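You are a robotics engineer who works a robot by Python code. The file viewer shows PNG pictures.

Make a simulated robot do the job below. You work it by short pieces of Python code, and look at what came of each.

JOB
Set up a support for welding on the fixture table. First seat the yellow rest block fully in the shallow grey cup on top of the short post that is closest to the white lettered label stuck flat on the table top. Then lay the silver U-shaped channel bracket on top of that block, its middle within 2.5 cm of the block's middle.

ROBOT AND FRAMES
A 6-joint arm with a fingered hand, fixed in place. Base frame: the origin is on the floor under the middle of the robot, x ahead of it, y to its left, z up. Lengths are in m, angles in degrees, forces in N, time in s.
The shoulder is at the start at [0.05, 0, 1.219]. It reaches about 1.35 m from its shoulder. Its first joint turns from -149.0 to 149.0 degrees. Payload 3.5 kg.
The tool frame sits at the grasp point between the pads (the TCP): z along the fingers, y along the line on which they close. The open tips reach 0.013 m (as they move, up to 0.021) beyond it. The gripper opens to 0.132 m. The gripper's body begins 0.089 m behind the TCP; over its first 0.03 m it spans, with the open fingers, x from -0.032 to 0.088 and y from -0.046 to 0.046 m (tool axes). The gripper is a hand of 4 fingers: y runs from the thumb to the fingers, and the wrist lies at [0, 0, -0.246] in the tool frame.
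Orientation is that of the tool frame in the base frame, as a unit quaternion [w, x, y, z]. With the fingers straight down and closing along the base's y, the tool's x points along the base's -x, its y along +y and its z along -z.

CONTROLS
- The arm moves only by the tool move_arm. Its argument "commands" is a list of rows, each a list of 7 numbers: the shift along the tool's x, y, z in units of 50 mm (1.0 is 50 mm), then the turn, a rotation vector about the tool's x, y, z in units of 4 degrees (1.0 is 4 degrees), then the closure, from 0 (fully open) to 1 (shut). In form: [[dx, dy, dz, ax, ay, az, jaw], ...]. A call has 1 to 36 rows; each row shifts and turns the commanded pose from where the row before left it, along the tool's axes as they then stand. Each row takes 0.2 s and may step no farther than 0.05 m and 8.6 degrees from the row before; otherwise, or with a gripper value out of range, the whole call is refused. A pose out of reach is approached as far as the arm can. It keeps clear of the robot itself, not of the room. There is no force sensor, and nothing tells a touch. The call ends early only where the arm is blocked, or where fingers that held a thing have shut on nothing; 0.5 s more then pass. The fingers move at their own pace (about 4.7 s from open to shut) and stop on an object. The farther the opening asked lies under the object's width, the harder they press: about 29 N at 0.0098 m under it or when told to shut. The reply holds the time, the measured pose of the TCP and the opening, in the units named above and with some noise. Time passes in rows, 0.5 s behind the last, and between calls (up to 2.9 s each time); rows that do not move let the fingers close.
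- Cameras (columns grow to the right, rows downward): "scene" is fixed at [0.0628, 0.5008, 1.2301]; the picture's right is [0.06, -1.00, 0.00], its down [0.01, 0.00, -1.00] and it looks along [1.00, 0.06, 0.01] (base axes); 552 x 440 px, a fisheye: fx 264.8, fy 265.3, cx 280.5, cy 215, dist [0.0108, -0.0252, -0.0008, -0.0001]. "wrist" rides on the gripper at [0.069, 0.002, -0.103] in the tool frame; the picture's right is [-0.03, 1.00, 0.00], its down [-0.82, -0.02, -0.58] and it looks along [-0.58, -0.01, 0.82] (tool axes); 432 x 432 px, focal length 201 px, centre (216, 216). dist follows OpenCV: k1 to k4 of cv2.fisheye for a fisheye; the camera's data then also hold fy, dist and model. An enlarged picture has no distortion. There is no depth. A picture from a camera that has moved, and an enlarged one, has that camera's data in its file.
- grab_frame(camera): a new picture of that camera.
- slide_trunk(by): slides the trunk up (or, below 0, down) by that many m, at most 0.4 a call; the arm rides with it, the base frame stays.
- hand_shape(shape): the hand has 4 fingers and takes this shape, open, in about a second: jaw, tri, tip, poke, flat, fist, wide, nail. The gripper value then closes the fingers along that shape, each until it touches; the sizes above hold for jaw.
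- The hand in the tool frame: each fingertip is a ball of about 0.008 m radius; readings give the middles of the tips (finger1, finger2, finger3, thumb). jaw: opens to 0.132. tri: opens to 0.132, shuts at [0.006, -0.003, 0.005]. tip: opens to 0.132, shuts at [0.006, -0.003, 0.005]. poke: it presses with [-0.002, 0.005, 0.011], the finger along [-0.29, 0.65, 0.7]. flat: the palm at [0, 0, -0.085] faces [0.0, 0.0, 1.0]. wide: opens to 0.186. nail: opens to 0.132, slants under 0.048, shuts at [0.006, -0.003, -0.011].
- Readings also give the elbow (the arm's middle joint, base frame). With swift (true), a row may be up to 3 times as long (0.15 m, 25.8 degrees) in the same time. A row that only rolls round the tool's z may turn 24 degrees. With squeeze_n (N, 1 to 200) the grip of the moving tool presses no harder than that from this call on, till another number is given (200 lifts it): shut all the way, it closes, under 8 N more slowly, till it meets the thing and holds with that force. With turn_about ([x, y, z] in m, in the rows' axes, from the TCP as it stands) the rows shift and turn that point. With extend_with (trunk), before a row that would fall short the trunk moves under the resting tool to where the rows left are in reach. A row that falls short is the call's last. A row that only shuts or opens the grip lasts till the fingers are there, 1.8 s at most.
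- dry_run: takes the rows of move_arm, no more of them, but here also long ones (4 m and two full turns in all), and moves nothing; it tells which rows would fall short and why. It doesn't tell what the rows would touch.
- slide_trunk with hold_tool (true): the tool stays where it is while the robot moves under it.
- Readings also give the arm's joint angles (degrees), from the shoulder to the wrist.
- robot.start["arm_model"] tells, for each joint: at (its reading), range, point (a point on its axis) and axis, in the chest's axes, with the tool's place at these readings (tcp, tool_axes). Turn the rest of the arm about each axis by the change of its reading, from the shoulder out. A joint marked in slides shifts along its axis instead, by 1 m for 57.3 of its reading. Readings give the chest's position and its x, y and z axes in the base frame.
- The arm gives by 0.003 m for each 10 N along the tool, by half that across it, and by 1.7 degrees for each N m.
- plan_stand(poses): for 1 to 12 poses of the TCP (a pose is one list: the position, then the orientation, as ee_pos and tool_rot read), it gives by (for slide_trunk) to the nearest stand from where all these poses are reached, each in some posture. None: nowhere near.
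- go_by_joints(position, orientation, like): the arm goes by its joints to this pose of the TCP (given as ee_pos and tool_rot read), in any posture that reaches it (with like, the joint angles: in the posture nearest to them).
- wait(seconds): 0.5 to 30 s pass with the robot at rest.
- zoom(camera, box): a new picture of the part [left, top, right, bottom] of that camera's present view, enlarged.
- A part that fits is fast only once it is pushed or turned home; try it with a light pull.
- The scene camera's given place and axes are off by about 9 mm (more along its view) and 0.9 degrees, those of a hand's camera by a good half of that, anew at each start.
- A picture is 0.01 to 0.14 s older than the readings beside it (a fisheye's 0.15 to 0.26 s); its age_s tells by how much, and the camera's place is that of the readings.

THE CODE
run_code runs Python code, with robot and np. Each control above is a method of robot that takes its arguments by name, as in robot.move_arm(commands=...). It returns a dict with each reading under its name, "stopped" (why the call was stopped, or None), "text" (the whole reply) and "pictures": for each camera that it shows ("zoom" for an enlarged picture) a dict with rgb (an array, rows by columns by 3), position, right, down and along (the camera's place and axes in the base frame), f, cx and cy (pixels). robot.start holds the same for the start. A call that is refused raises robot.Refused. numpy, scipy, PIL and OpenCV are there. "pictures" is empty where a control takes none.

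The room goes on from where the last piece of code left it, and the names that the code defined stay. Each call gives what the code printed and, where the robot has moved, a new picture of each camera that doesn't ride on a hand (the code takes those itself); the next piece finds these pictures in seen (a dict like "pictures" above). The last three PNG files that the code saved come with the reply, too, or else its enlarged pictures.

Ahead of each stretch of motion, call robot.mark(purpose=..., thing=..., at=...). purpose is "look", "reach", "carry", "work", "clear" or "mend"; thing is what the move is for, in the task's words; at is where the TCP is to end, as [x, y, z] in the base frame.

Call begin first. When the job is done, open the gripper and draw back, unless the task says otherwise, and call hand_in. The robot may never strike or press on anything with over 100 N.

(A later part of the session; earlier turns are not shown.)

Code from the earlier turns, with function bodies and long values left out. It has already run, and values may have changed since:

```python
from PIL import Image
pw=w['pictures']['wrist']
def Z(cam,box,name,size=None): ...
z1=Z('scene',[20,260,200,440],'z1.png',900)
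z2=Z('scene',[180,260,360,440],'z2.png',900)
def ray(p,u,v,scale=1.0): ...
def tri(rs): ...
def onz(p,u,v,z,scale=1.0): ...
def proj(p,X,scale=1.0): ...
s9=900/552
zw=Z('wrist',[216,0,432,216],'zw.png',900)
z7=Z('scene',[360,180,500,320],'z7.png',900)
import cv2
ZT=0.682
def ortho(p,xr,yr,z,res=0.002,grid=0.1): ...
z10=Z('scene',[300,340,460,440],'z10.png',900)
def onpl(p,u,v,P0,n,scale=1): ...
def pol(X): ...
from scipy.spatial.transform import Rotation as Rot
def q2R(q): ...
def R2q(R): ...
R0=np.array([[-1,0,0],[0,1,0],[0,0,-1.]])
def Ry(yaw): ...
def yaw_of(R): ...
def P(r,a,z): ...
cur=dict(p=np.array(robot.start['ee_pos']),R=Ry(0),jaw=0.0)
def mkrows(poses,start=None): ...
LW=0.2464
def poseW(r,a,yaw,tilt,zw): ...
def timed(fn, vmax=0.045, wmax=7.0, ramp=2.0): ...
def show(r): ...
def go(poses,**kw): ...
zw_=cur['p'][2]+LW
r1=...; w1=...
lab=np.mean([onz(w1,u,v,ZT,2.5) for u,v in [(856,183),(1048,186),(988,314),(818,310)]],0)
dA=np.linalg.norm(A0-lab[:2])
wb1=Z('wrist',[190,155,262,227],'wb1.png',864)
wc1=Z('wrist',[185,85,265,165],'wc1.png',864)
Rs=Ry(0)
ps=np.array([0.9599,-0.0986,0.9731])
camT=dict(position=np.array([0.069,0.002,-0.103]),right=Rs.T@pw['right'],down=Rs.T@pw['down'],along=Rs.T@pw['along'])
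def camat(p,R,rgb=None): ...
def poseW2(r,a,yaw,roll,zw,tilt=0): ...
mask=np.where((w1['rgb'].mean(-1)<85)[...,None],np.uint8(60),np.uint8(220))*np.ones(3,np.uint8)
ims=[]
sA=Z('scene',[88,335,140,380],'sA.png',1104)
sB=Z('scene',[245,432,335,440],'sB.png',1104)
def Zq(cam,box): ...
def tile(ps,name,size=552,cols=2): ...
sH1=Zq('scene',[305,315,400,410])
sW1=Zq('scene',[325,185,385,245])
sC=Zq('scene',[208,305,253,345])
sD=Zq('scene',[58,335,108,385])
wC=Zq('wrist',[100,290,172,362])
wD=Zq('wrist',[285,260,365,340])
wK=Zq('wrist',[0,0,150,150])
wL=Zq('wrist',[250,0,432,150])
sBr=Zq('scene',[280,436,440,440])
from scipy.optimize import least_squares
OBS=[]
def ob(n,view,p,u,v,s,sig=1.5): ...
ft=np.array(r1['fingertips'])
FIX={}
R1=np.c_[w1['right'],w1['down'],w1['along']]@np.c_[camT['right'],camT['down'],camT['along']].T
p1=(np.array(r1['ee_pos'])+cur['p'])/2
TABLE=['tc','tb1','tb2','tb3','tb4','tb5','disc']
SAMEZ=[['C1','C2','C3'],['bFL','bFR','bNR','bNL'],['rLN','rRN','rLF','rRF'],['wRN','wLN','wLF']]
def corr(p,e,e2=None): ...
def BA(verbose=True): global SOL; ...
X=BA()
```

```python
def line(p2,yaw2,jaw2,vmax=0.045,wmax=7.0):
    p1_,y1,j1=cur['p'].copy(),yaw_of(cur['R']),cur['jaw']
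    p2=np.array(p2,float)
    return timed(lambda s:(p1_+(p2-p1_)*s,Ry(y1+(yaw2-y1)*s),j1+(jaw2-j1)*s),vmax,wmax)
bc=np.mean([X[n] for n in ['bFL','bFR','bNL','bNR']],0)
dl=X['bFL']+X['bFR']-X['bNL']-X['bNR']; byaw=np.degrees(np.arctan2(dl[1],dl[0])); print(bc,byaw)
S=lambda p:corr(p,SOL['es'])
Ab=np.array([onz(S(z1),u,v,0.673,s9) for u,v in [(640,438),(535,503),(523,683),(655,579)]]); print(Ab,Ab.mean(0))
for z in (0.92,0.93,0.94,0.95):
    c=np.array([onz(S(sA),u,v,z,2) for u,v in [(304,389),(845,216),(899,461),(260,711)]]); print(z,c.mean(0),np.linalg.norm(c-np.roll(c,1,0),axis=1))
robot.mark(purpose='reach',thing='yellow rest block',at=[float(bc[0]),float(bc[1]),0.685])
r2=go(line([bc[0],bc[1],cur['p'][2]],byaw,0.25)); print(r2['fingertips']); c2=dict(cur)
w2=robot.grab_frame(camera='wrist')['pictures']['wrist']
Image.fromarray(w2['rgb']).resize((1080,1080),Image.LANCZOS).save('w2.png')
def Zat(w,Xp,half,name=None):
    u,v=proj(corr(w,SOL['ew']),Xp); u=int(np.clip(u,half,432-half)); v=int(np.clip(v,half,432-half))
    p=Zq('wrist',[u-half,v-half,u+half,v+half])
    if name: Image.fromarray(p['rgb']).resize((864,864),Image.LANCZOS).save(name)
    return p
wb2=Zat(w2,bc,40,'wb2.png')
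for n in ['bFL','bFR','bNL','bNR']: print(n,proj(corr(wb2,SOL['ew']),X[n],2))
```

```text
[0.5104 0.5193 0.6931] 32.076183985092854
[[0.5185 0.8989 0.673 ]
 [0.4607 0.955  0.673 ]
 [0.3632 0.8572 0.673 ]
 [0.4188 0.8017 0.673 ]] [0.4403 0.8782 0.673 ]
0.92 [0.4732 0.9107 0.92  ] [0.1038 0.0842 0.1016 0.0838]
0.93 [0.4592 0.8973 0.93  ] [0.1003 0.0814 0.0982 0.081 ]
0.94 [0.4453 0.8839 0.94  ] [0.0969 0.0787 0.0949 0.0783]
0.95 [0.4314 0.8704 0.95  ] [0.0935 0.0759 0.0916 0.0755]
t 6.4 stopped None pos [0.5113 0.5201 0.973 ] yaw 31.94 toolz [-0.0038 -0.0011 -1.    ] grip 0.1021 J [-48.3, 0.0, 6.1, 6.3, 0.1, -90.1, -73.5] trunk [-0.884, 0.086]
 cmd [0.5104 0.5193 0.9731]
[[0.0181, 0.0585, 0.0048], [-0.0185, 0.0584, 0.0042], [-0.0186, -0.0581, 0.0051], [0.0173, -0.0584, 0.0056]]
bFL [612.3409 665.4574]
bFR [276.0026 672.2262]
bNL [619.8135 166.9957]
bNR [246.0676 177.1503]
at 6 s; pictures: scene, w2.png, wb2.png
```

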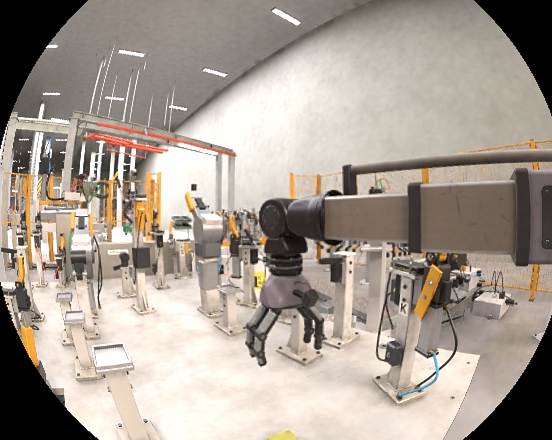

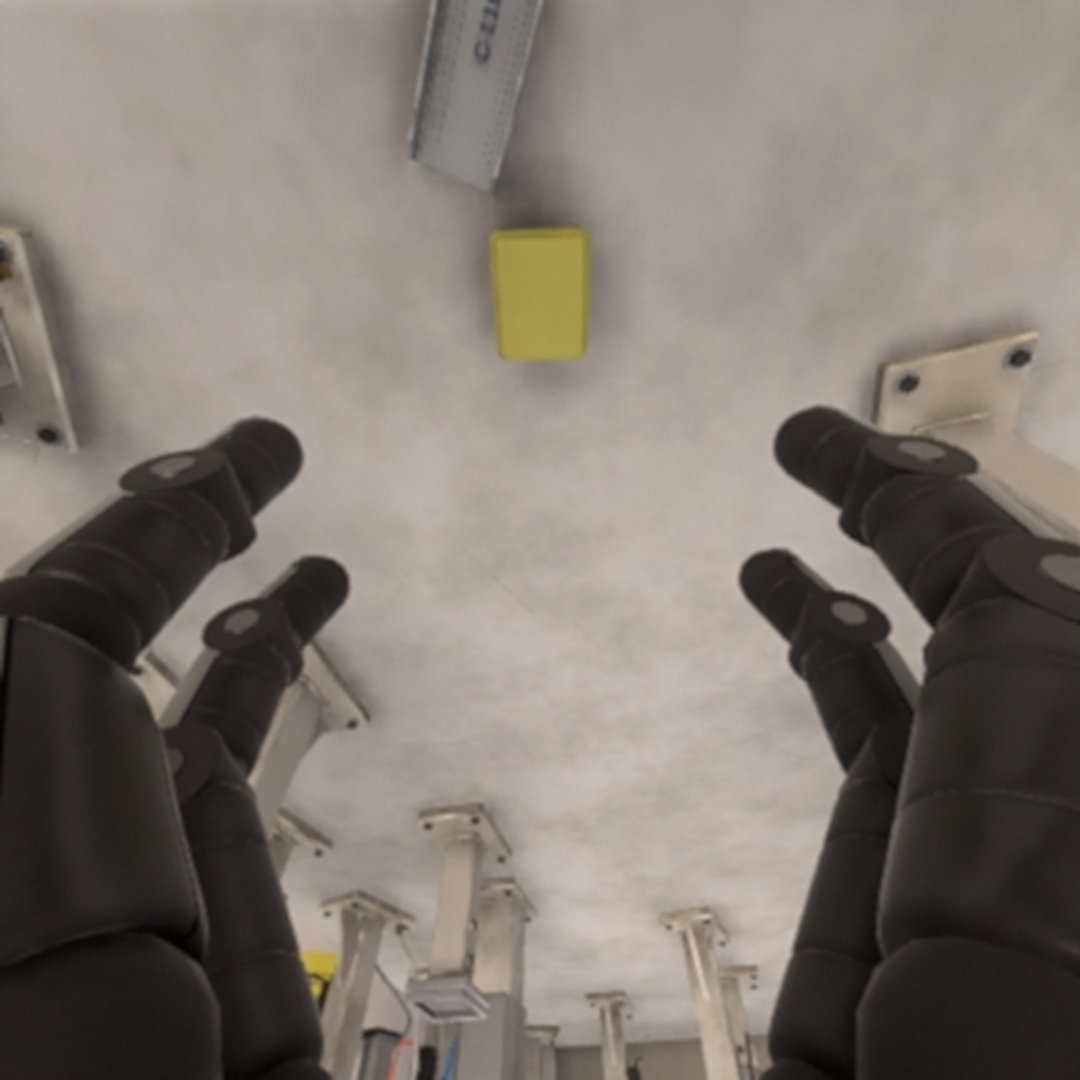

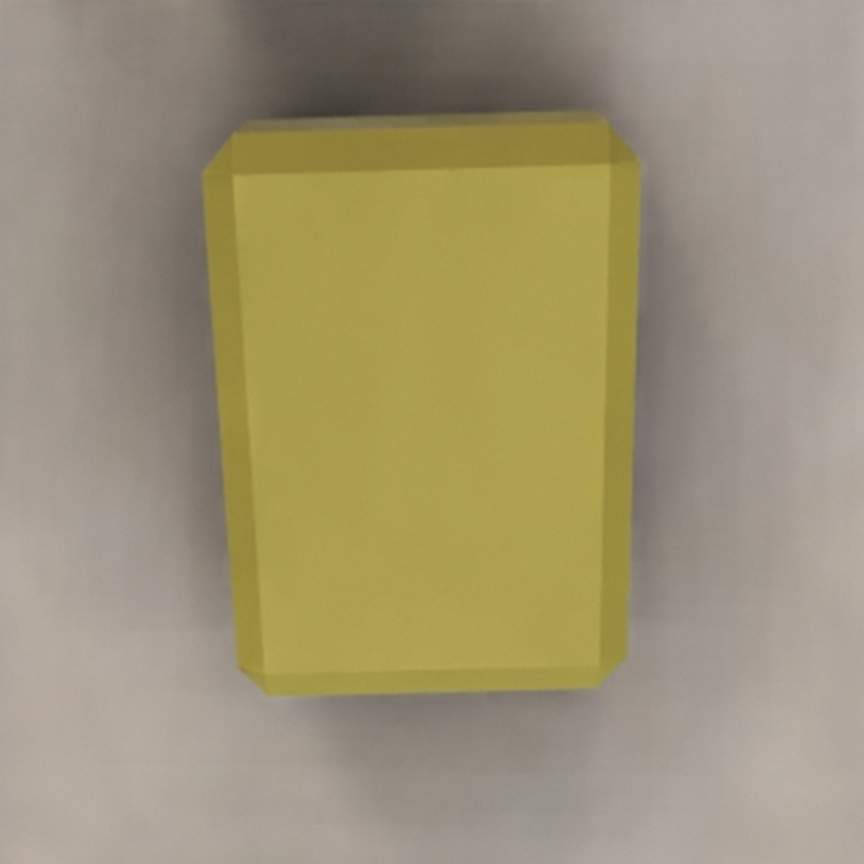

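```python
wA2=Zq('wrist',[345,115,425,195]); wC2=Zq('wrist',[135,280,210,355]); 
sAb=Zq('scene',[100,405,175,440]); sH2=Zq('scene',[238,285,333,375])
tile([wA2,wC2,sAb,sH2],'t1.png',552)
wf2=[Zq('wrist',b) for b in ([295,145,375,225],[280,200,360,280],[75,205,155,285],[50,150,130,230])]
tile(wf2,'t2.png',432)
```

```text
at 6 s; pictures: t1.png, t2.png
```

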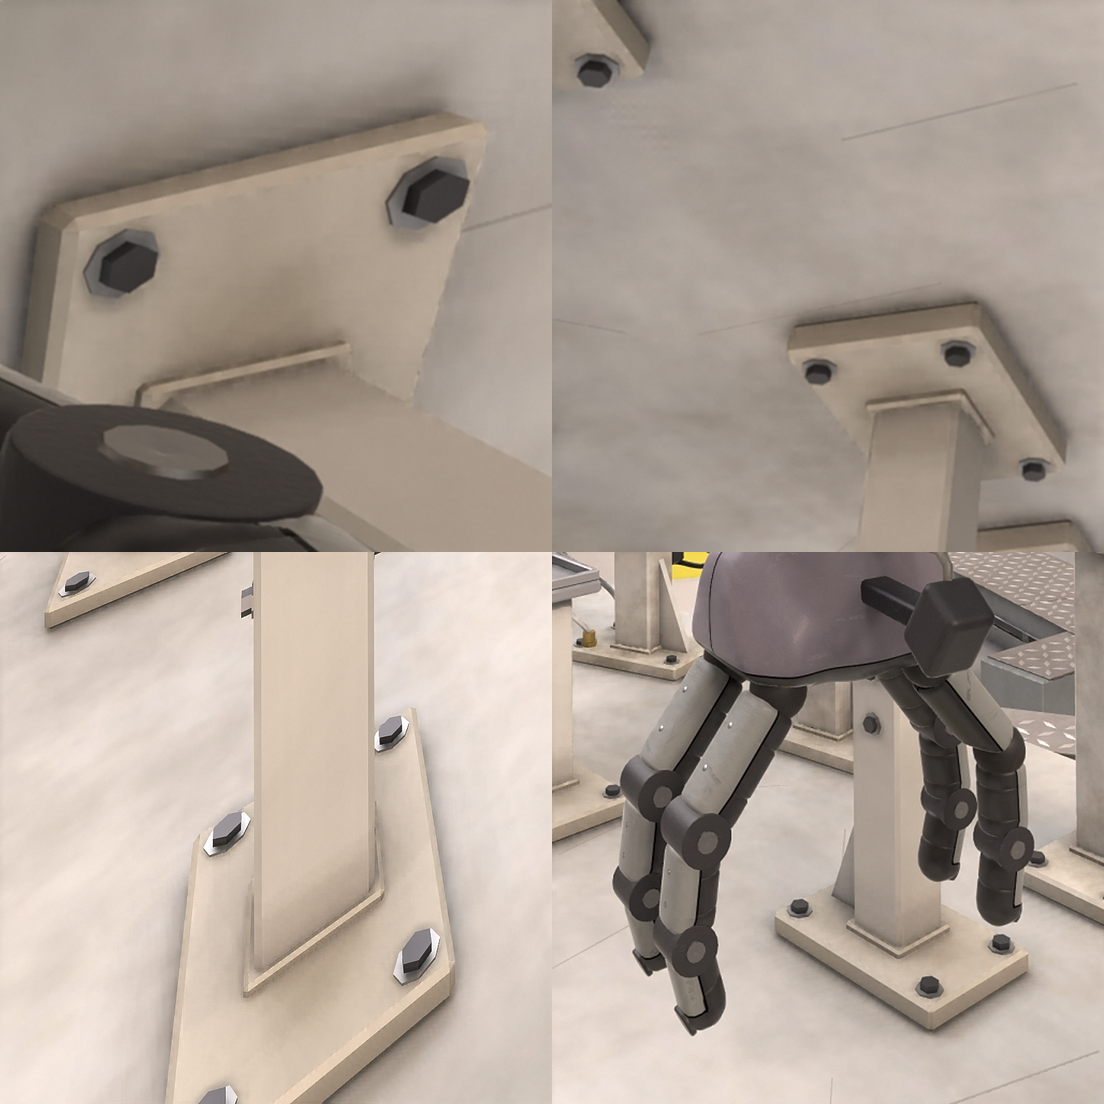

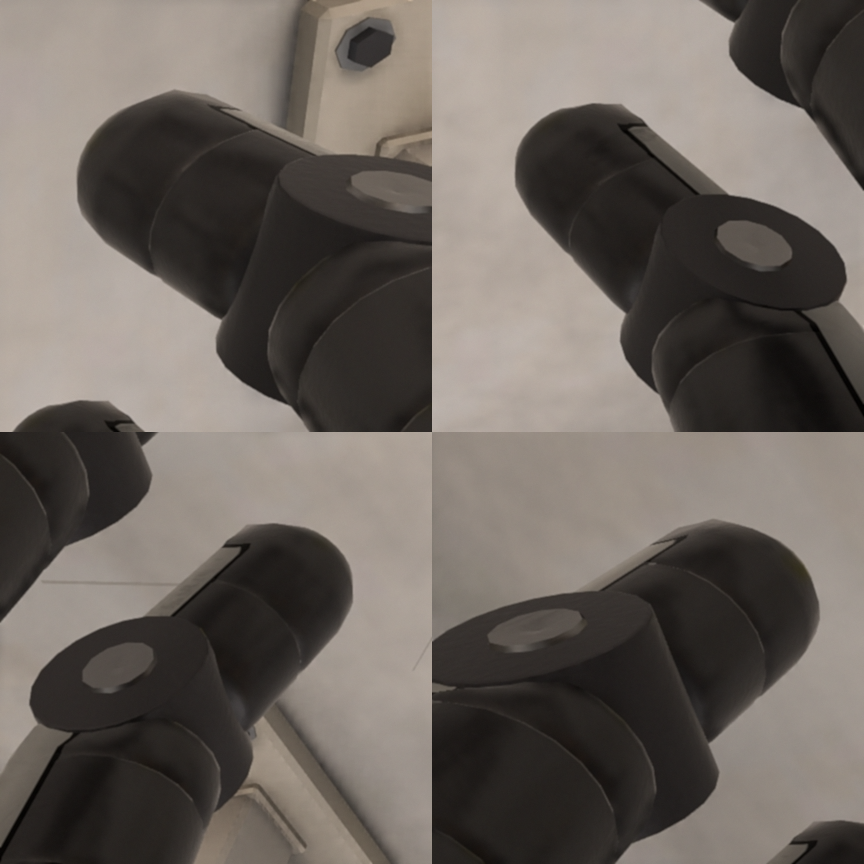

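```python
s5=552/432
for n,b in [('bFL',(599,667)),('bFR',(264,672)),('bNR',(234,175)),('bNL',(609,164)),('bNL2',(609,123)),('bNR2',(233,132))]: ob(n,'v2',wb2,*b,2,2)
ob('A4','v2',wA2,133,269,s5,2);ob('A3','v2',wA2,441,198,s5,2)
ob('A4','s',sAb,418,394,1);ob('A1','s',sAb,390,175,1);ob('A2','s',sAb,228,272,1);ob('A3','s',z1,523,681,s9,2)
ob('B1','v2',wC2,43,76,s5);ob('C1','v2',wC2,266,376,s5);ob('C2','v2',wC2,405,358,s5);ob('C3','v2',wC2,481,474,s5);ob('B1','s',sH2,247,352,1)
ob('sc1','v2',wC2,291,139,s5);ob('sc1','s',z2,407,319,s9);TABLE.append('sc1')
SAMEZ.append(['A1','A2','A3','A4'])
ft=np.array(r2['fingertips']); p2=(np.array(r2['ee_pos'])+cur['p'])/2
for i,(a,b) in enumerate([((150,456),(168,176)),((104,403),(157,171)),((386,310),(280,160)),((445,351),(297,171))]):
    FIX['g%d'%i]=(p2+cur['R']@ft[i],0.001); ob('g%d'%i,'s',sH2,*a,1,3); ob('g%d'%i,'v2',wf2[i],*b,1,6)
def tcpcam(w):
    R=np.c_[w['right'],w['down'],w['along']]@np.c_[camT['right'],camT['down'],camT['along']].T
    return w['position']-R@(Rs.T@(pw['position']-ps)),yaw_of(R),R[:,2]
for w in [w2,wb2,wA2,wf2[0]]: print(tcpcam(w))
X=BA()
for n in X:
    if n[0] in 'bAw': print(n,X[n],SOL['sd'][4][n])
bc=np.mean([X[n] for n in ['bFL','bFR','bNL','bNR']],0)
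dl=X['bFL']+X['bFR']-X['bNL']-X['bNR']; byaw=np.degrees(np.arctan2(dl[1],dl[0])); print(bc,byaw,'in tool',cur['R'].T@(bc-cur['p']))
print('A',np.mean([X['A%d'%i] for i in (1,2,3,4)],0))
```

```text
(array([0.5124, 0.5199, 0.9735]), np.float64(31.78612953625059), array([-0.004 , -0.0013, -1.    ]))
(array([0.5124, 0.5199, 0.9735]), np.float64(31.78612953625059), array([-0.004 , -0.0013, -1.    ]))
(array([0.5124, 0.5199, 0.9735]), np.float64(31.78612953625059), array([-0.004 , -0.0013, -1.    ]))
(array([0.5124, 0.5199, 0.9735]), np.float64(31.78612953625059), array([-0.004 , -0.0013, -1.    ]))
cost 26.01565022992611 n 103
scene [-0.001   0.0052 -0.0137] [-0.5538 -0.0802  0.483 ]
wrist [-0.0011 -0.0027  0.0094] [ 0.052   0.0722 -0.142 ]
zt 0.6514565571912337 0.0014928784318662795
v0 [-0.0001 -0.0001 -0.0001] [ 0.0154 -0.0252  0.0104]
v1 [-0.0007  0.0005  0.0003] [ 0.0528 -0.0238 -0.0114]
v2 [ 0.0008 -0.0005 -0.0002] [-0.0682  0.0551 -0.0063]
big g1 s [ 0.5202 -2.7811]
A1 [0.5156 0.8988 0.6776] [0.0018 0.0026 0.0017]
A2 [0.4605 0.9555 0.6776] [0.0019 0.003  0.0017]
A3 [0.3618 0.8563 0.6776] [0.0015 0.0021 0.0017]
A4 [0.4174 0.8004 0.6775] [0.0014 0.0019 0.0017]
bFL [0.5253 0.5627 0.6949] [0.0011 0.001  0.0013]
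bFR [0.5545 0.5149 0.6949] [0.0011 0.0009 0.0013]
bNL [0.4646 0.5244 0.6949] [0.0009 0.0009 0.0013]
bNL2 [0.4602 0.522  0.6899] [0.0009 0.0009 0.0014]
bNR [0.4938 0.4773 0.6949] [0.0009 0.0008 0.0013]
bNR2 [0.4896 0.4745 0.6899] [0.0009 0.0008 0.0014]
wLF [0.4656 0.4602 0.6785] [0.001  0.0009 0.0015]
wLN [0.3773 0.444  0.6785] [0.0009 0.0009 0.0014]
wRN [0.3871 0.3906 0.6785] [0.0009 0.0008 0.0014]
[0.5095 0.5198 0.6949] 32.05363606148956 in tool [0.0005 0.0009 0.2782]
A [0.4389 0.8777 0.6776]
at 6 s; pictures: none, as the robot has not moved
```

```python
def trunk(by):
    r=robot.slide_trunk(by=float(by)); cur['p']=cur['p']+[0,0,by]; show(r); print(' cmd',cur['p'],'chest',r['chest position']); return r
def wpic(name):
    w=robot.grab_frame(camera='wrist')['pictures']['wrist']; Image.fromarray(w['rgb']).resize((1080,1080),Image.LANCZOS).save(name); return w
r3=trunk(0.683-cur['p'][2])
w3=wpic('w3.png'); print(tcpcam(w3))
for n in ['bFL','bFR','bNL','bNR']: print(n,proj(corr(w3,SOL['ew']),X[n],2.5))
```

```text
t 10.0 stopped None pos [0.5116 0.5193 0.6827] yaw 32.05 toolz [-0.0014 -0.0025 -1.    ] grip 0.0982 J [-48.4, 0.0, 6.1, 6.2, 0.0, -90.2, -73.7] trunk [-0.594, 0.376]
 cmd [0.5104 0.5193 0.683 ] chest [-0.0003, 0.0004, 0.9291]
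(array([0.511 , 0.5201, 0.6838]), np.float64(32.020905633899034), array([-0.0019, -0.003 , -1.    ]))
bFL [662.7319 674.8502]
bFR [437.2958 676.5112]
bNL [711.1204 387.2646]
bNR [379.2154 393.6822]
at 10 s; pictures: scene, w3.png
```

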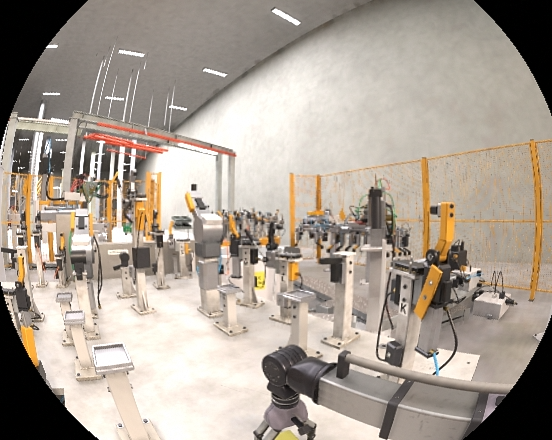

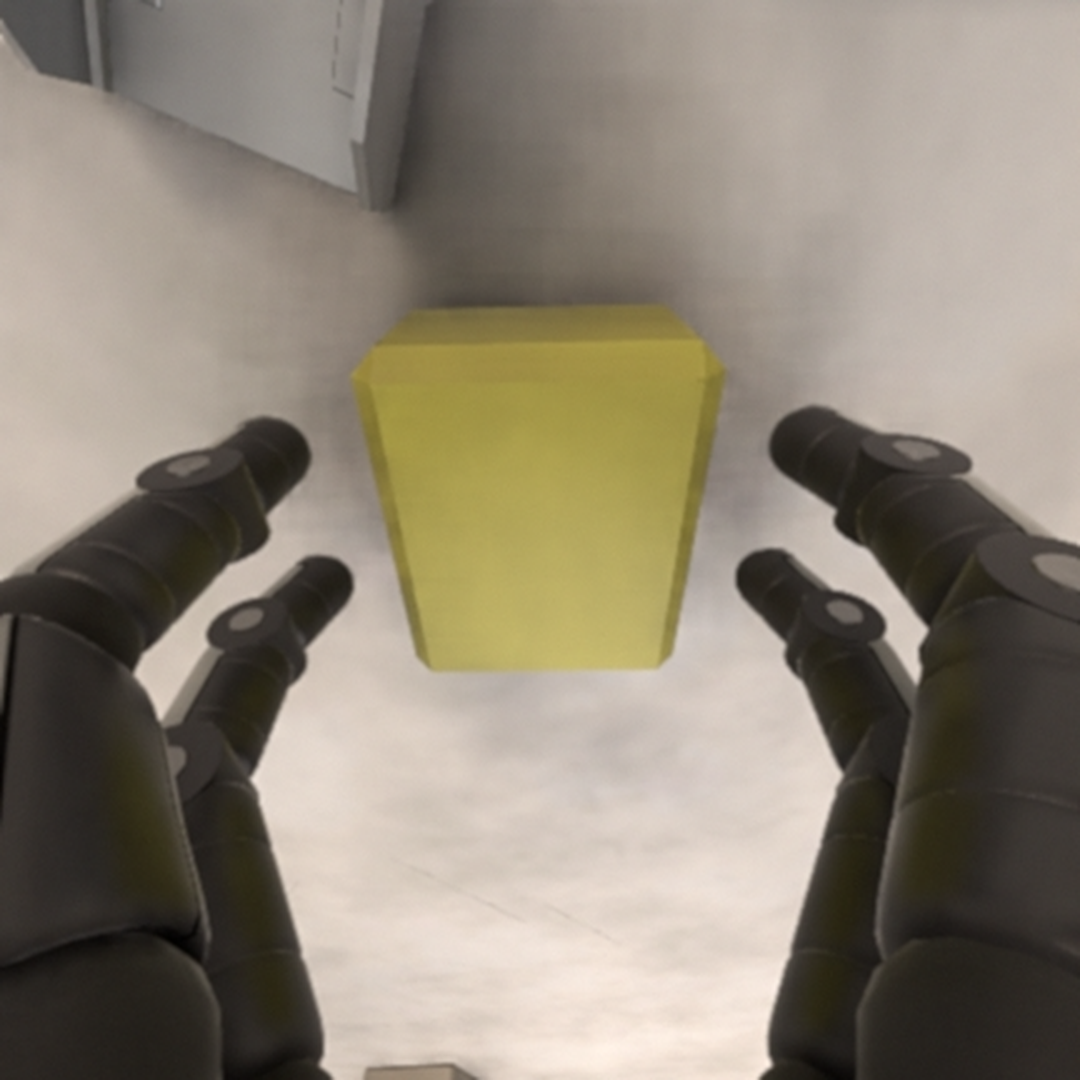

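```python
wb3=Zq('wrist',[130,110,302,282]); Image.fromarray(wb3['rgb']).resize((864,864),Image.LANCZOS).save('wb3.png'); c3=dict(cur)
r4=go([(cur['p'],cur['R'],1.0)],squeeze_n=25); print(r4['fingertips']); print(r4['text'])
w4=wpic('w4.png')
```

```text
t 12.3 stopped None pos [0.5117 0.5194 0.6828] yaw 32.05 toolz [-0.0014 -0.0025 -1.    ] grip 0.0603 J [-48.4, 0.0, 6.1, 6.2, 0.0, -90.2, -73.7] trunk [-0.594, 0.376]
 cmd [0.5104 0.5193 0.683 ]
[[0.0177, 0.0366, 0.0041], [-0.0185, 0.037, 0.0049], [-0.0182, -0.0396, 0.0048], [0.0181, -0.0386, 0.0045]]
t: 12.3
ee_pos: [0.5117, 0.5194, 0.6828]
tool_rot: [-0.001, -0.276, 0.961, -0.001]
grip_width: 0.0603
shape: jaw
fingertips: [[0.0177, 0.0366, 0.0041], [-0.0185, 0.037, 0.0049], [-0.0182, -0.0396, 0.0048], [0.0181, -0.0386, 0.0045]]
joint angles: [-48.4, 0.0, 6.1, 6.2, 0.0, -90.2, -73.7]
elbow: [0.4448, 0.4451, 0.9302]
joints allow a turn about the tool's z of: [240.0, -90.0]
trunk travel left (down, up): [-0.594, 0.376]
chest position: [-0.0002, 0.0005, 0.9294]
chest axes: [[1.0, 0.0, -0.0001], [0.0, 1.0, -0.0001], [0.0001, 0.0001, 1.0]]
at 12 s; pictures: scene, wb3.png, w4.png
```

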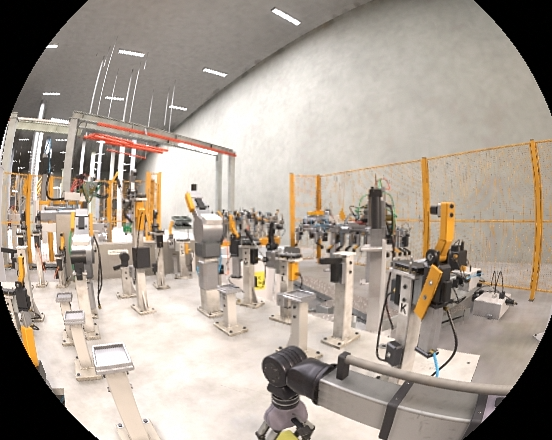

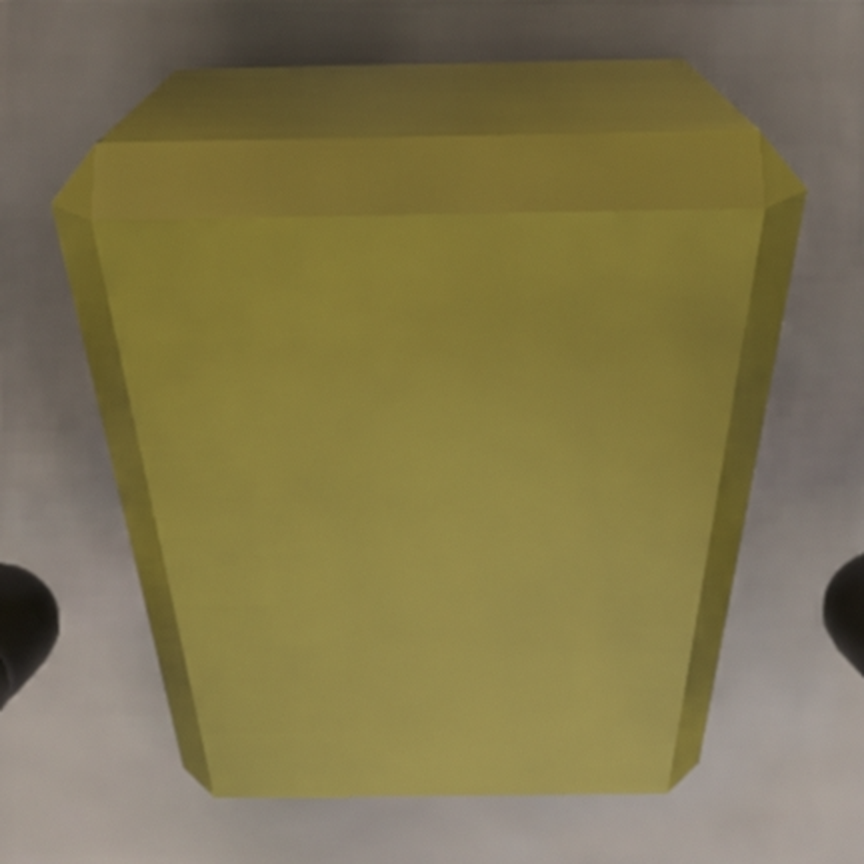

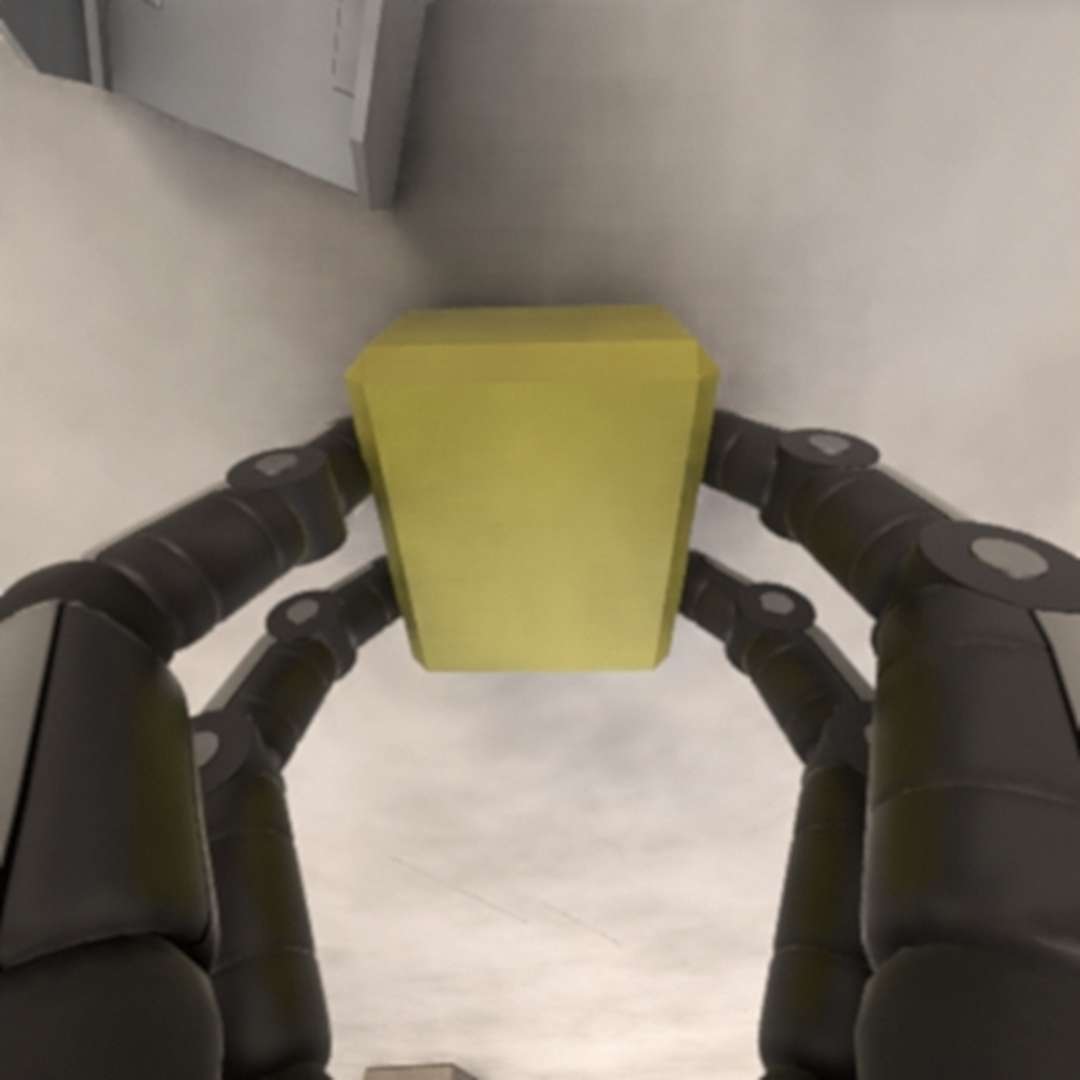

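```python
robot.mark(purpose='carry',thing='yellow rest block',at=[0.440,0.878,0.966])
r5=trunk(0.33); print(r5['fingertips'])
if 0.055<r5['grip_width']<0.066:
    poses=line([0.479,0.678,cur['p'][2]],103,1.0,wmax=8)
    d=robot.dry_run(commands=mkrows(poses+[(np.array([0.44,0.878,cur['p'][2]]),Ry(135),1.0)])); print(d['text'])
    if d['text'].startswith('every row'):
        r6=go(poses); c6=dict(cur)
w6=wpic('w6.png'); print(tcpcam(w6))
```

```text
t 16.5 stopped None pos [0.5115 0.5186 1.0126] yaw 32.05 toolz [-0.0014 -0.0025 -1.    ] grip 0.06 J [-48.4, 0.0, 6.1, 6.2, 0.0, -90.2, -73.7] trunk [-0.924, 0.046]
 cmd [0.5104 0.5193 1.013 ] chest [-0.0, 0.0003, 1.259]
[[0.0177, 0.0366, 0.0041], [-0.0185, 0.037, 0.0049], [-0.0182, -0.0396, 0.0048], [0.0181, -0.0386, 0.0045]]
every row is in reach
fingertips at the last pose, as now bent (base frame): [[0.427, 0.839, 1.008], [0.402, 0.865, 1.008], [0.455, 0.918, 1.008], [0.481, 0.893, 1.008]]
t 19.2 stopped None pos [0.4793 0.6778 1.014 ] yaw 103.07 toolz [ 0. -0. -1.] grip 0.0599 J [-57.6, 0.0, 9.2, 9.3, 0.0, -90.0, -135.4] trunk [-0.924, 0.046]
 cmd [0.479 0.678 1.013]
(array([0.4792, 0.6763, 1.0141]), np.float64(102.9895912955308), array([-0.0004,  0.0003, -0.9999]))
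at 19 s; pictures: scene, w6.png
```

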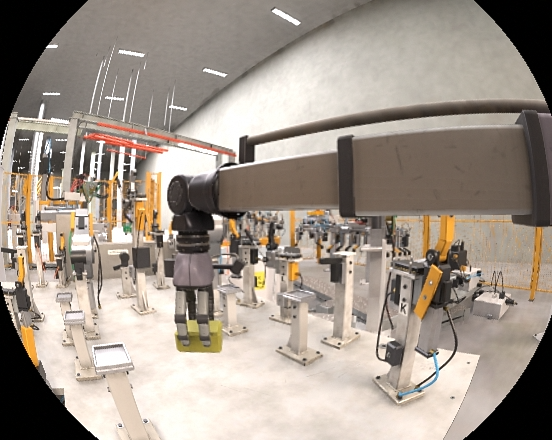

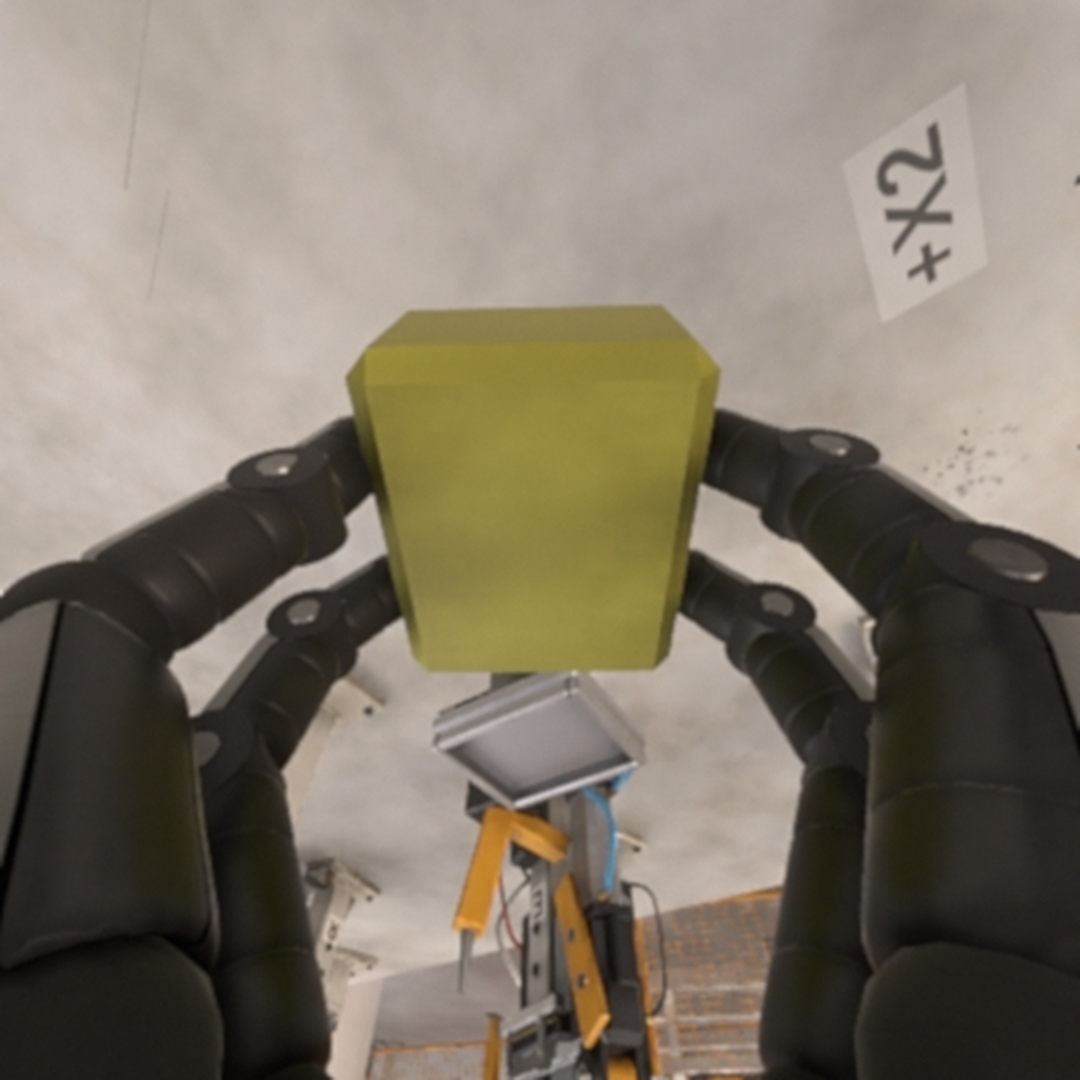

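```python
ZT=0.651
Wc=lambda p,v=None:corr(p,SOL['ew'],SOL['ev'].get(v))
labc=[onz(Wc(wL,'v1'),u,v,ZT,1.25) for u,v in [(276,216),(502,222),(431,373),(229,369)]]; lab=np.mean(labc,0); dA=np.linalg.norm(lab[:2]-[0.439,0.878]); print(lab,dA)
o=ortho(Wc(w6),(-0.5,0.9),(0.3,1.7),ZT,res=0.0016)
c=lambda x,y:(int((1.7-y)/0.0016),int((0.9-x)/0.0016))
cv2.circle(o,c(*lab[:2]),int(dA/0.0016),(0,255,0),1); cv2.line(o,c(0.34,0.24),c(-0.5,1.08),(0,0,255),1)
Image.fromarray(o).save('o6.png')
wcup=Zq('wrist',[168,250,262,344]); Image.fromarray(wcup['rgb']).resize((1080,1080),Image.LANCZOS).save('wcup.png')
sblk=Zq('scene',[170,305,228,363]); wL6=Zq('wrist',[315,25,425,135]); wb6=Zq('wrist',[130,110,302,282]); wx6=Zq('wrist',[300,215,372,287])
tile([sblk,wL6,wb6,wx6],'t1.png',552)
```

```text
[0.207  0.5783 0.651 ] 0.3790046851482546
at 19 s; pictures: o6.png, wcup.png, t1.png
```

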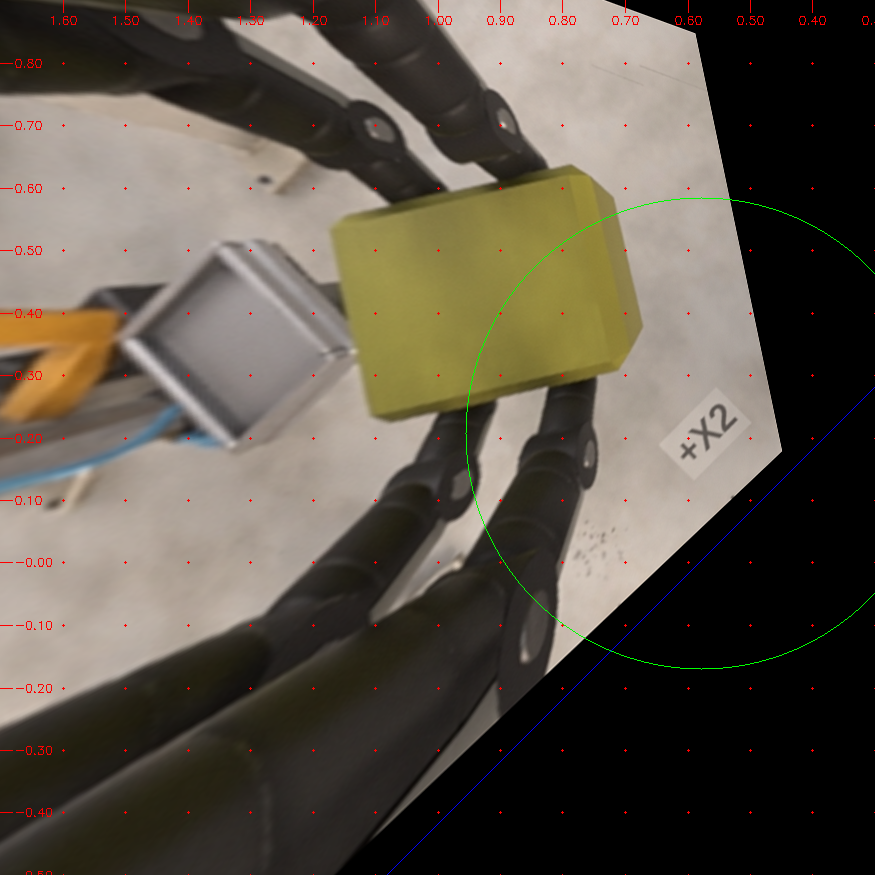

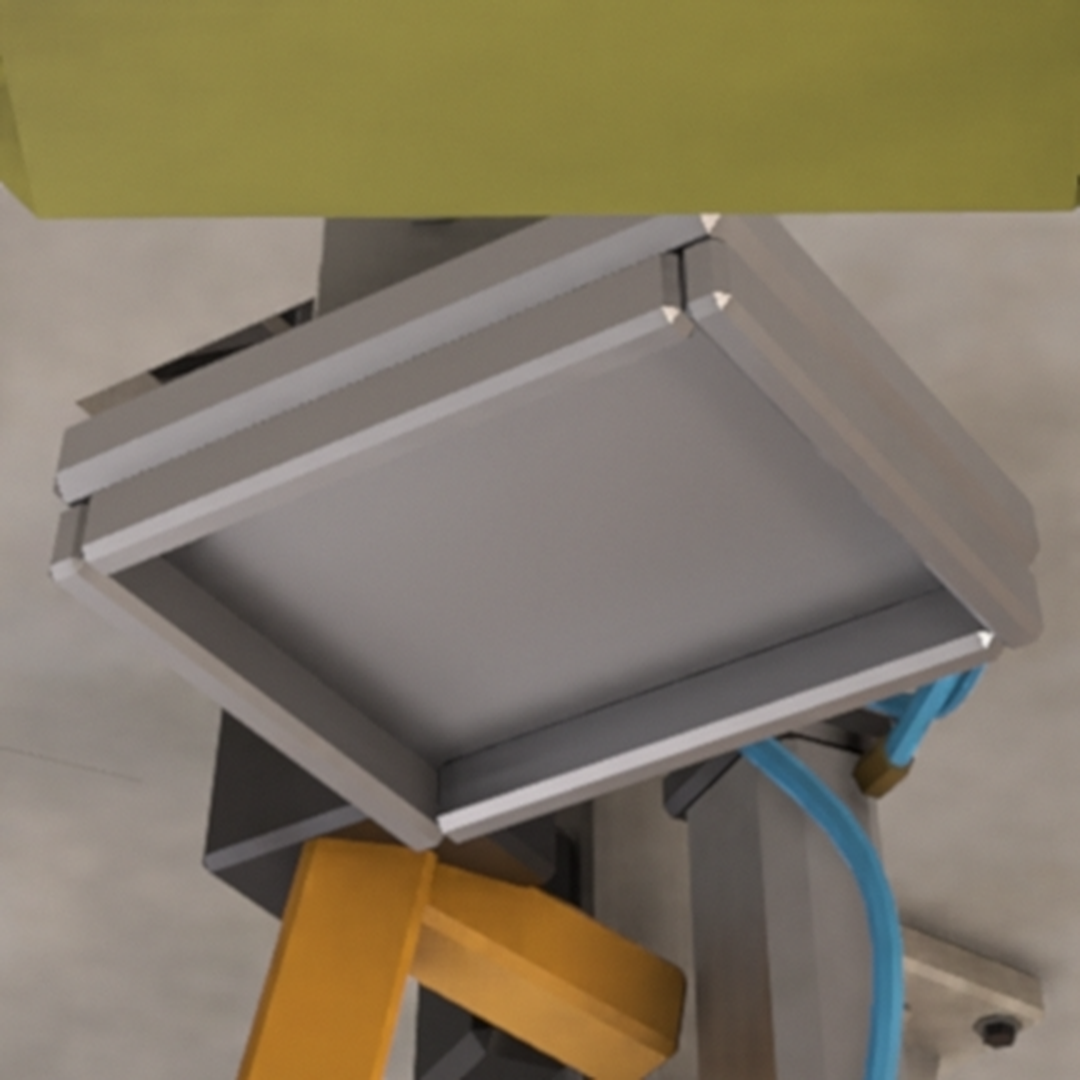

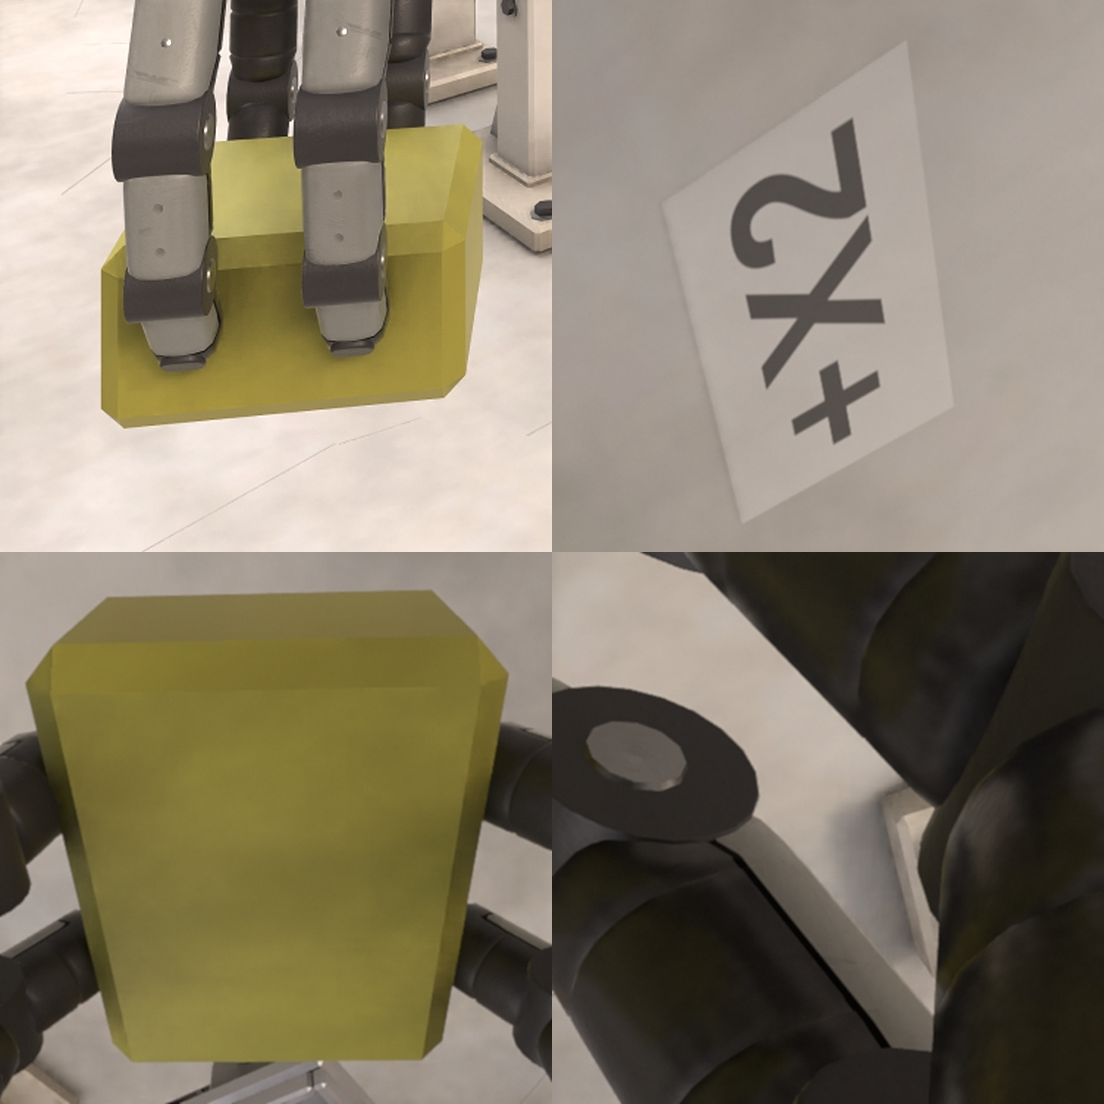

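```python
for n,a,b in [('l1',(276,216),(354,41)),('l2',(502,222),(401,406)),('l3',(431,373),(189,523)),('l4',(229,369),(111,202))]:
    ob(n,'v1',wL,*a,1.25); ob(n,'v6',wL6,*b,s5); TABLE.append(n)
for n,a,b,sg in [('P1',(333,445),(440,764),2),('P2',(330,417),(440,815),3),('P3',(899,461),(723,308),2),('P4',(845,216),(57,578),3),('P5',(260,711),(1030,645),4),('P6',(304,389),(420,851),3),('P7',(909,520),(711,237),3)]:
    ob(n,'s',sA,*a,2,sg); ob(n,'v6',wcup,*b,2.5,sg)
for n,b in [('bFL',(667,792)),('bFR',(214,796)),('bNR',(93,219)),('bNL',(765,208)),('bNL2',(758,128)),('bNR2',(96,143))]: ob(n,'v3',wb3,*b,2,2)
for n,a,b in [('hNL',(444,220),(481,135)),('hNR',(464,125),(51,142)),('hNL2',(465,232),(477,84)),('hNL3',(445,247),(509,120)),('hNLb',(467,371),(432,38)),('hNR2',(483,140),(53,92)),('hFL3',(117,279),(442,488))]:
    ob(n,'s',sblk,*a,1,1.5); ob(n,'v6',wb6,*b,s5,1.5)
SAMEZ.append(['P3','P4','P5','P6'])
X=BA()
for n in X:
    if n[0] in 'bAwPh': print(n,X[n],SOL['sd'][4][n])
print('A',np.mean([X['A%d'%i] for i in (1,2,3,4)],0))
cc=np.mean([X['P%d'%i] for i in (3,4,5,6)],0); dl=X['P5']+X['P6']-X['P3']-X['P4']; ds=X['P4']+X['P6']-X['P3']-X['P5']
print('cup',cc,np.degrees(np.arctan2(dl[1],dl[0])),np.degrees(np.arctan2(ds[1],ds[0])),np.linalg.norm(dl)/2,np.linalg.norm(ds)/2)
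print('inner',Ry(135).T@(X['P1']-cc),Ry(135).T@(X['P2']-cc))
```

```text
cost 42.866620594710795 n 140
scene [-0.001   0.0058 -0.012 ] [-0.5971 -0.0274  0.3732]
wrist [-0.0012 -0.0015  0.0103] [ 0.1838 -0.1288 -0.2144]
zt 0.6519940249176226 0.0010976505724483835
v0 [ 0.     -0.0001 -0.0001] [ 0.0217 -0.0087  0.0175]
v1 [-0.0006  0.0001  0.    ] [ 0.0903 -0.0095 -0.0109]
v2 [ 0.0008 -0.0012 -0.0002] [-0.0718  0.0504 -0.0121]
v3 [ 0.      0.0002 -0.0002] [-0.0133  0.013  -0.0049]
v6 [-0.0002  0.0006  0.0007] [-0.0122 -0.0519 -0.0002]
big g1 s [ 0.1393 -3.0234]
A1 [0.5167 0.8964 0.6763] [0.0013 0.0015 0.0012]
A2 [0.4619 0.9537 0.6763] [0.0014 0.0018 0.0013]
A3 [0.3632 0.8544 0.6763] [0.001  0.0013 0.0013]
A4 [0.4187 0.7988 0.6763] [0.001  0.0011 0.0012]
P1 [0.4449 0.9303 0.936 ] [0.001  0.0011 0.0009]
P2 [0.4445 0.9308 0.9423] [0.001  0.0012 0.001 ]
P3 [0.4335 0.8156 0.9447] [0.0008 0.0008 0.0008]
P4 [0.5007 0.8822 0.9446] [0.001  0.0011 0.0008]
P5 [0.3796 0.871  0.9446] [0.0009 0.001  0.0008]
P6 [0.4462 0.9372 0.9447] [0.001  0.0012 0.0008]
P7 [0.4343 0.8151 0.935 ] [0.0008 0.0009 0.0008]
bFL [0.5261 0.5612 0.6945] [0.0007 0.0006 0.0009]
bFR [0.5553 0.5136 0.6946] [0.0007 0.0006 0.0009]
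bNL [0.4654 0.5232 0.6946] [0.0006 0.0005 0.0009]
bNL2 [0.4611 0.5206 0.6895] [0.0006 0.0005 0.0009]
bNR [0.4946 0.4761 0.6946] [0.0006 0.0005 0.0009]
bNR2 [0.4905 0.4733 0.6895] [0.0006 0.0005 0.001 ]
hFL3 [0.4415 0.7045 1.0197] [0.0007 0.0006 0.0007]
hNL [0.4625 0.6355 1.0248] [0.0007 0.0005 0.0007]
hNL2 [0.4641 0.6305 1.0212] [0.0007 0.0005 0.0007]
hNL3 [0.458  0.6339 1.0206] [0.0007 0.0005 0.0007]
hNLb [0.4634 0.6306 0.9886] [0.0007 0.0005 0.0007]
hNR [0.5167 0.6479 1.0242] [0.0008 0.0006 0.0008]
hNR2 [0.5177 0.6428 1.0198] [0.0008 0.0006 0.0008]
wLF [0.4665 0.459  0.6784] [0.0007 0.0006 0.001 ]
wLN [0.3782 0.4428 0.6784] [0.0006 0.0006 0.001 ]
wRN [0.388  0.3895 0.6784] [0.0006 0.0006 0.001 ]
A [0.4401 0.8758 0.6763]
cup [0.44   0.8765 0.9446] 134.46422853446978 44.778959068575816 0.07735382368165027 0.09429681117481291
inner [-0.0346 -0.0416  0.0087] [-0.0353 -0.0416  0.0024]
at 19 s; pictures: none, as the robot has not moved
```

```python
def bpt(code,d):
    # code: (face,sx,sy,sz) in a frame x=far,y=left,z=up ; d=(a,b,h,c)
    f,sx,sy,sz=code; a,b,h,c=d
    return np.array([sx*(a-c*(f!='x')),sy*(b-c*(f!='y')),sz*(h-c*(f!='z'))])
hw=[(('z',-1,-1,1),(51,142)),(('z',-1,1,1),(481,135)),(('z',1,1,1),(422,507)),(('z',1,-1,1),(131,509)),(('x',-1,-1,1),(53,92)),(('x',-1,1,1),(477,84)),(('y',-1,-1,1),(27,131)),(('y',-1,1,1),(509,120)),(('y',1,-1,1),(112,491)),(('y',1,1,1),(442,488)),(('x',-1,-1,-1),(108,46)),(('x',-1,1,-1),(432,38))]
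hs=[(('z',-1,1,1),(444,220)),(('z',-1,-1,1),(464,125)),(('y',-1,1,1),(445,247)),(('y',-1,1,-1),(443,388)),(('y',1,1,-1),(116,416)),(('y',1,1,1),(117,279)),(('z',-1,1,-1),(445,398)),(('z',1,1,-1),(125,428)),(('x',-1,1,1),(465,232)),(('x',-1,1,-1),(467,371)),(('x',-1,-1,1),(483,140)),(('x',1,1,1),(102,270)),(('x',1,1,-1),(101,407))]
def fitblock(sets,c0,yaw0,d0=None):
    def res(x):
        R=Rot.from_euler('ZYX',x[3:6],degrees=True).as_matrix(); d=x[6:] if d0 is None else d0
        return np.concatenate([proj(p,x[:3]+R@bpt(c,d),s)-uv for p,s,L in sets for c,uv in L])
    x0=np.r_[c0,yaw0,0,0]
    if d0 is None: x0=np.r_[x0,0.041,0.033,0.021,0.005]
    s=least_squares(res,x0,x_scale=np.r_[[.001]*3,[1]*3,[.001]*(len(x0)-6)]); print('rms',np.sqrt(np.mean(s.fun**2)),s.x); return s.x
xb=fitblock([(Wc(wb6,'v6'),s5,hw),(S(sblk),1,hs)],cur['p'],103); BD=xb[6:]
xb1=fitblock([(Wc(wb6,'v6'),s5,hw)],cur['p'],103,BD); xb2=fitblock([(S(sblk),1,hs)],cur['p'],103,BD)
print('block centre in tool',cur['R'].T@(xb[:3]-cur['p']))
h3=[(('z',-1,-1,1),(93,219)),(('z',-1,1,1),(765,208)),(('z',1,1,1),(667,792)),(('z',1,-1,1),(214,796)),(('x',-1,-1,1),(96,143)),(('x',-1,1,1),(758,128)),(('y',-1,-1,1),(53,205)),(('y',-1,1,1),(807,189)),(('y',1,-1,1),(183,767)),(('y',1,1,1),(699,763)),(('x',-1,-1,-1),(175,70)),(('x',-1,1,-1),(683,59))]
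xb3=fitblock([(Wc(wb3,'v3'),2,h3)],c3['p'],32,BD)
```

```text
rms 1.5157057430002265 [  0.4814   0.6766   1.0039 102.9266   0.027    0.7227   0.0409   0.0327
   0.0208   0.0049]
rms 0.9415433173441752 [  0.4814   0.6767   1.0036 102.8564  -0.043    0.3334]
rms 1.6901075718500287 [  0.4801   0.6761   1.0045 102.7032   0.2074   1.0576]
block centre in tool [ 0.0019 -0.002   0.0091]
rms 1.1461550714408688 [ 0.5106  0.5186  0.6736 31.8487  0.13   -0.0591]
at 19 s; pictures: none, as the robot has not moved
```

```python
print('E pin',tri([ray(S(z1),210,205,s9),ray(Wc(w6),461,992,2.5)]))
cyaw=44.8
tp=cc-Ry(cyaw)@[0.0013,-0.0018,0]; tp[2]=cur['p'][2]
robot.mark(purpose='carry',thing='yellow rest block',at=[float(tp[0]),float(tp[1]),0.965])
r7=go(line(tp,cyaw,1.0,vmax=0.04,wmax=7.5)); c7=dict(cur)
w7=wpic('w7.png'); print(tcpcam(w7))
s7=Zq('scene',[80,305,150,378]); Image.fromarray(s7['rgb']).resize((1104,1104),Image.LANCZOS).save('s7.png')
```

```text
E pin (array([0.4402, 1.2557, 0.9605]), [0.00010203620818991002, 0.00010203620818972494])
t 21.6 stopped None pos [0.4401 0.8796 1.0134] yaw 44.92 toolz [ 0.0022  0.0052 -1.    ] grip 0.0599 J [-66.1, 0.0, 13.7, 13.9, 0.0, -89.8, -68.8] trunk [-0.924, 0.046]
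 cmd [0.4396 0.8787 1.013 ]
(array([0.4396, 0.8798, 1.0128]), np.float64(44.867727382026466), array([ 0.0021,  0.0024, -1.    ]))
at 22 s; pictures: scene, w7.png, s7.png
```

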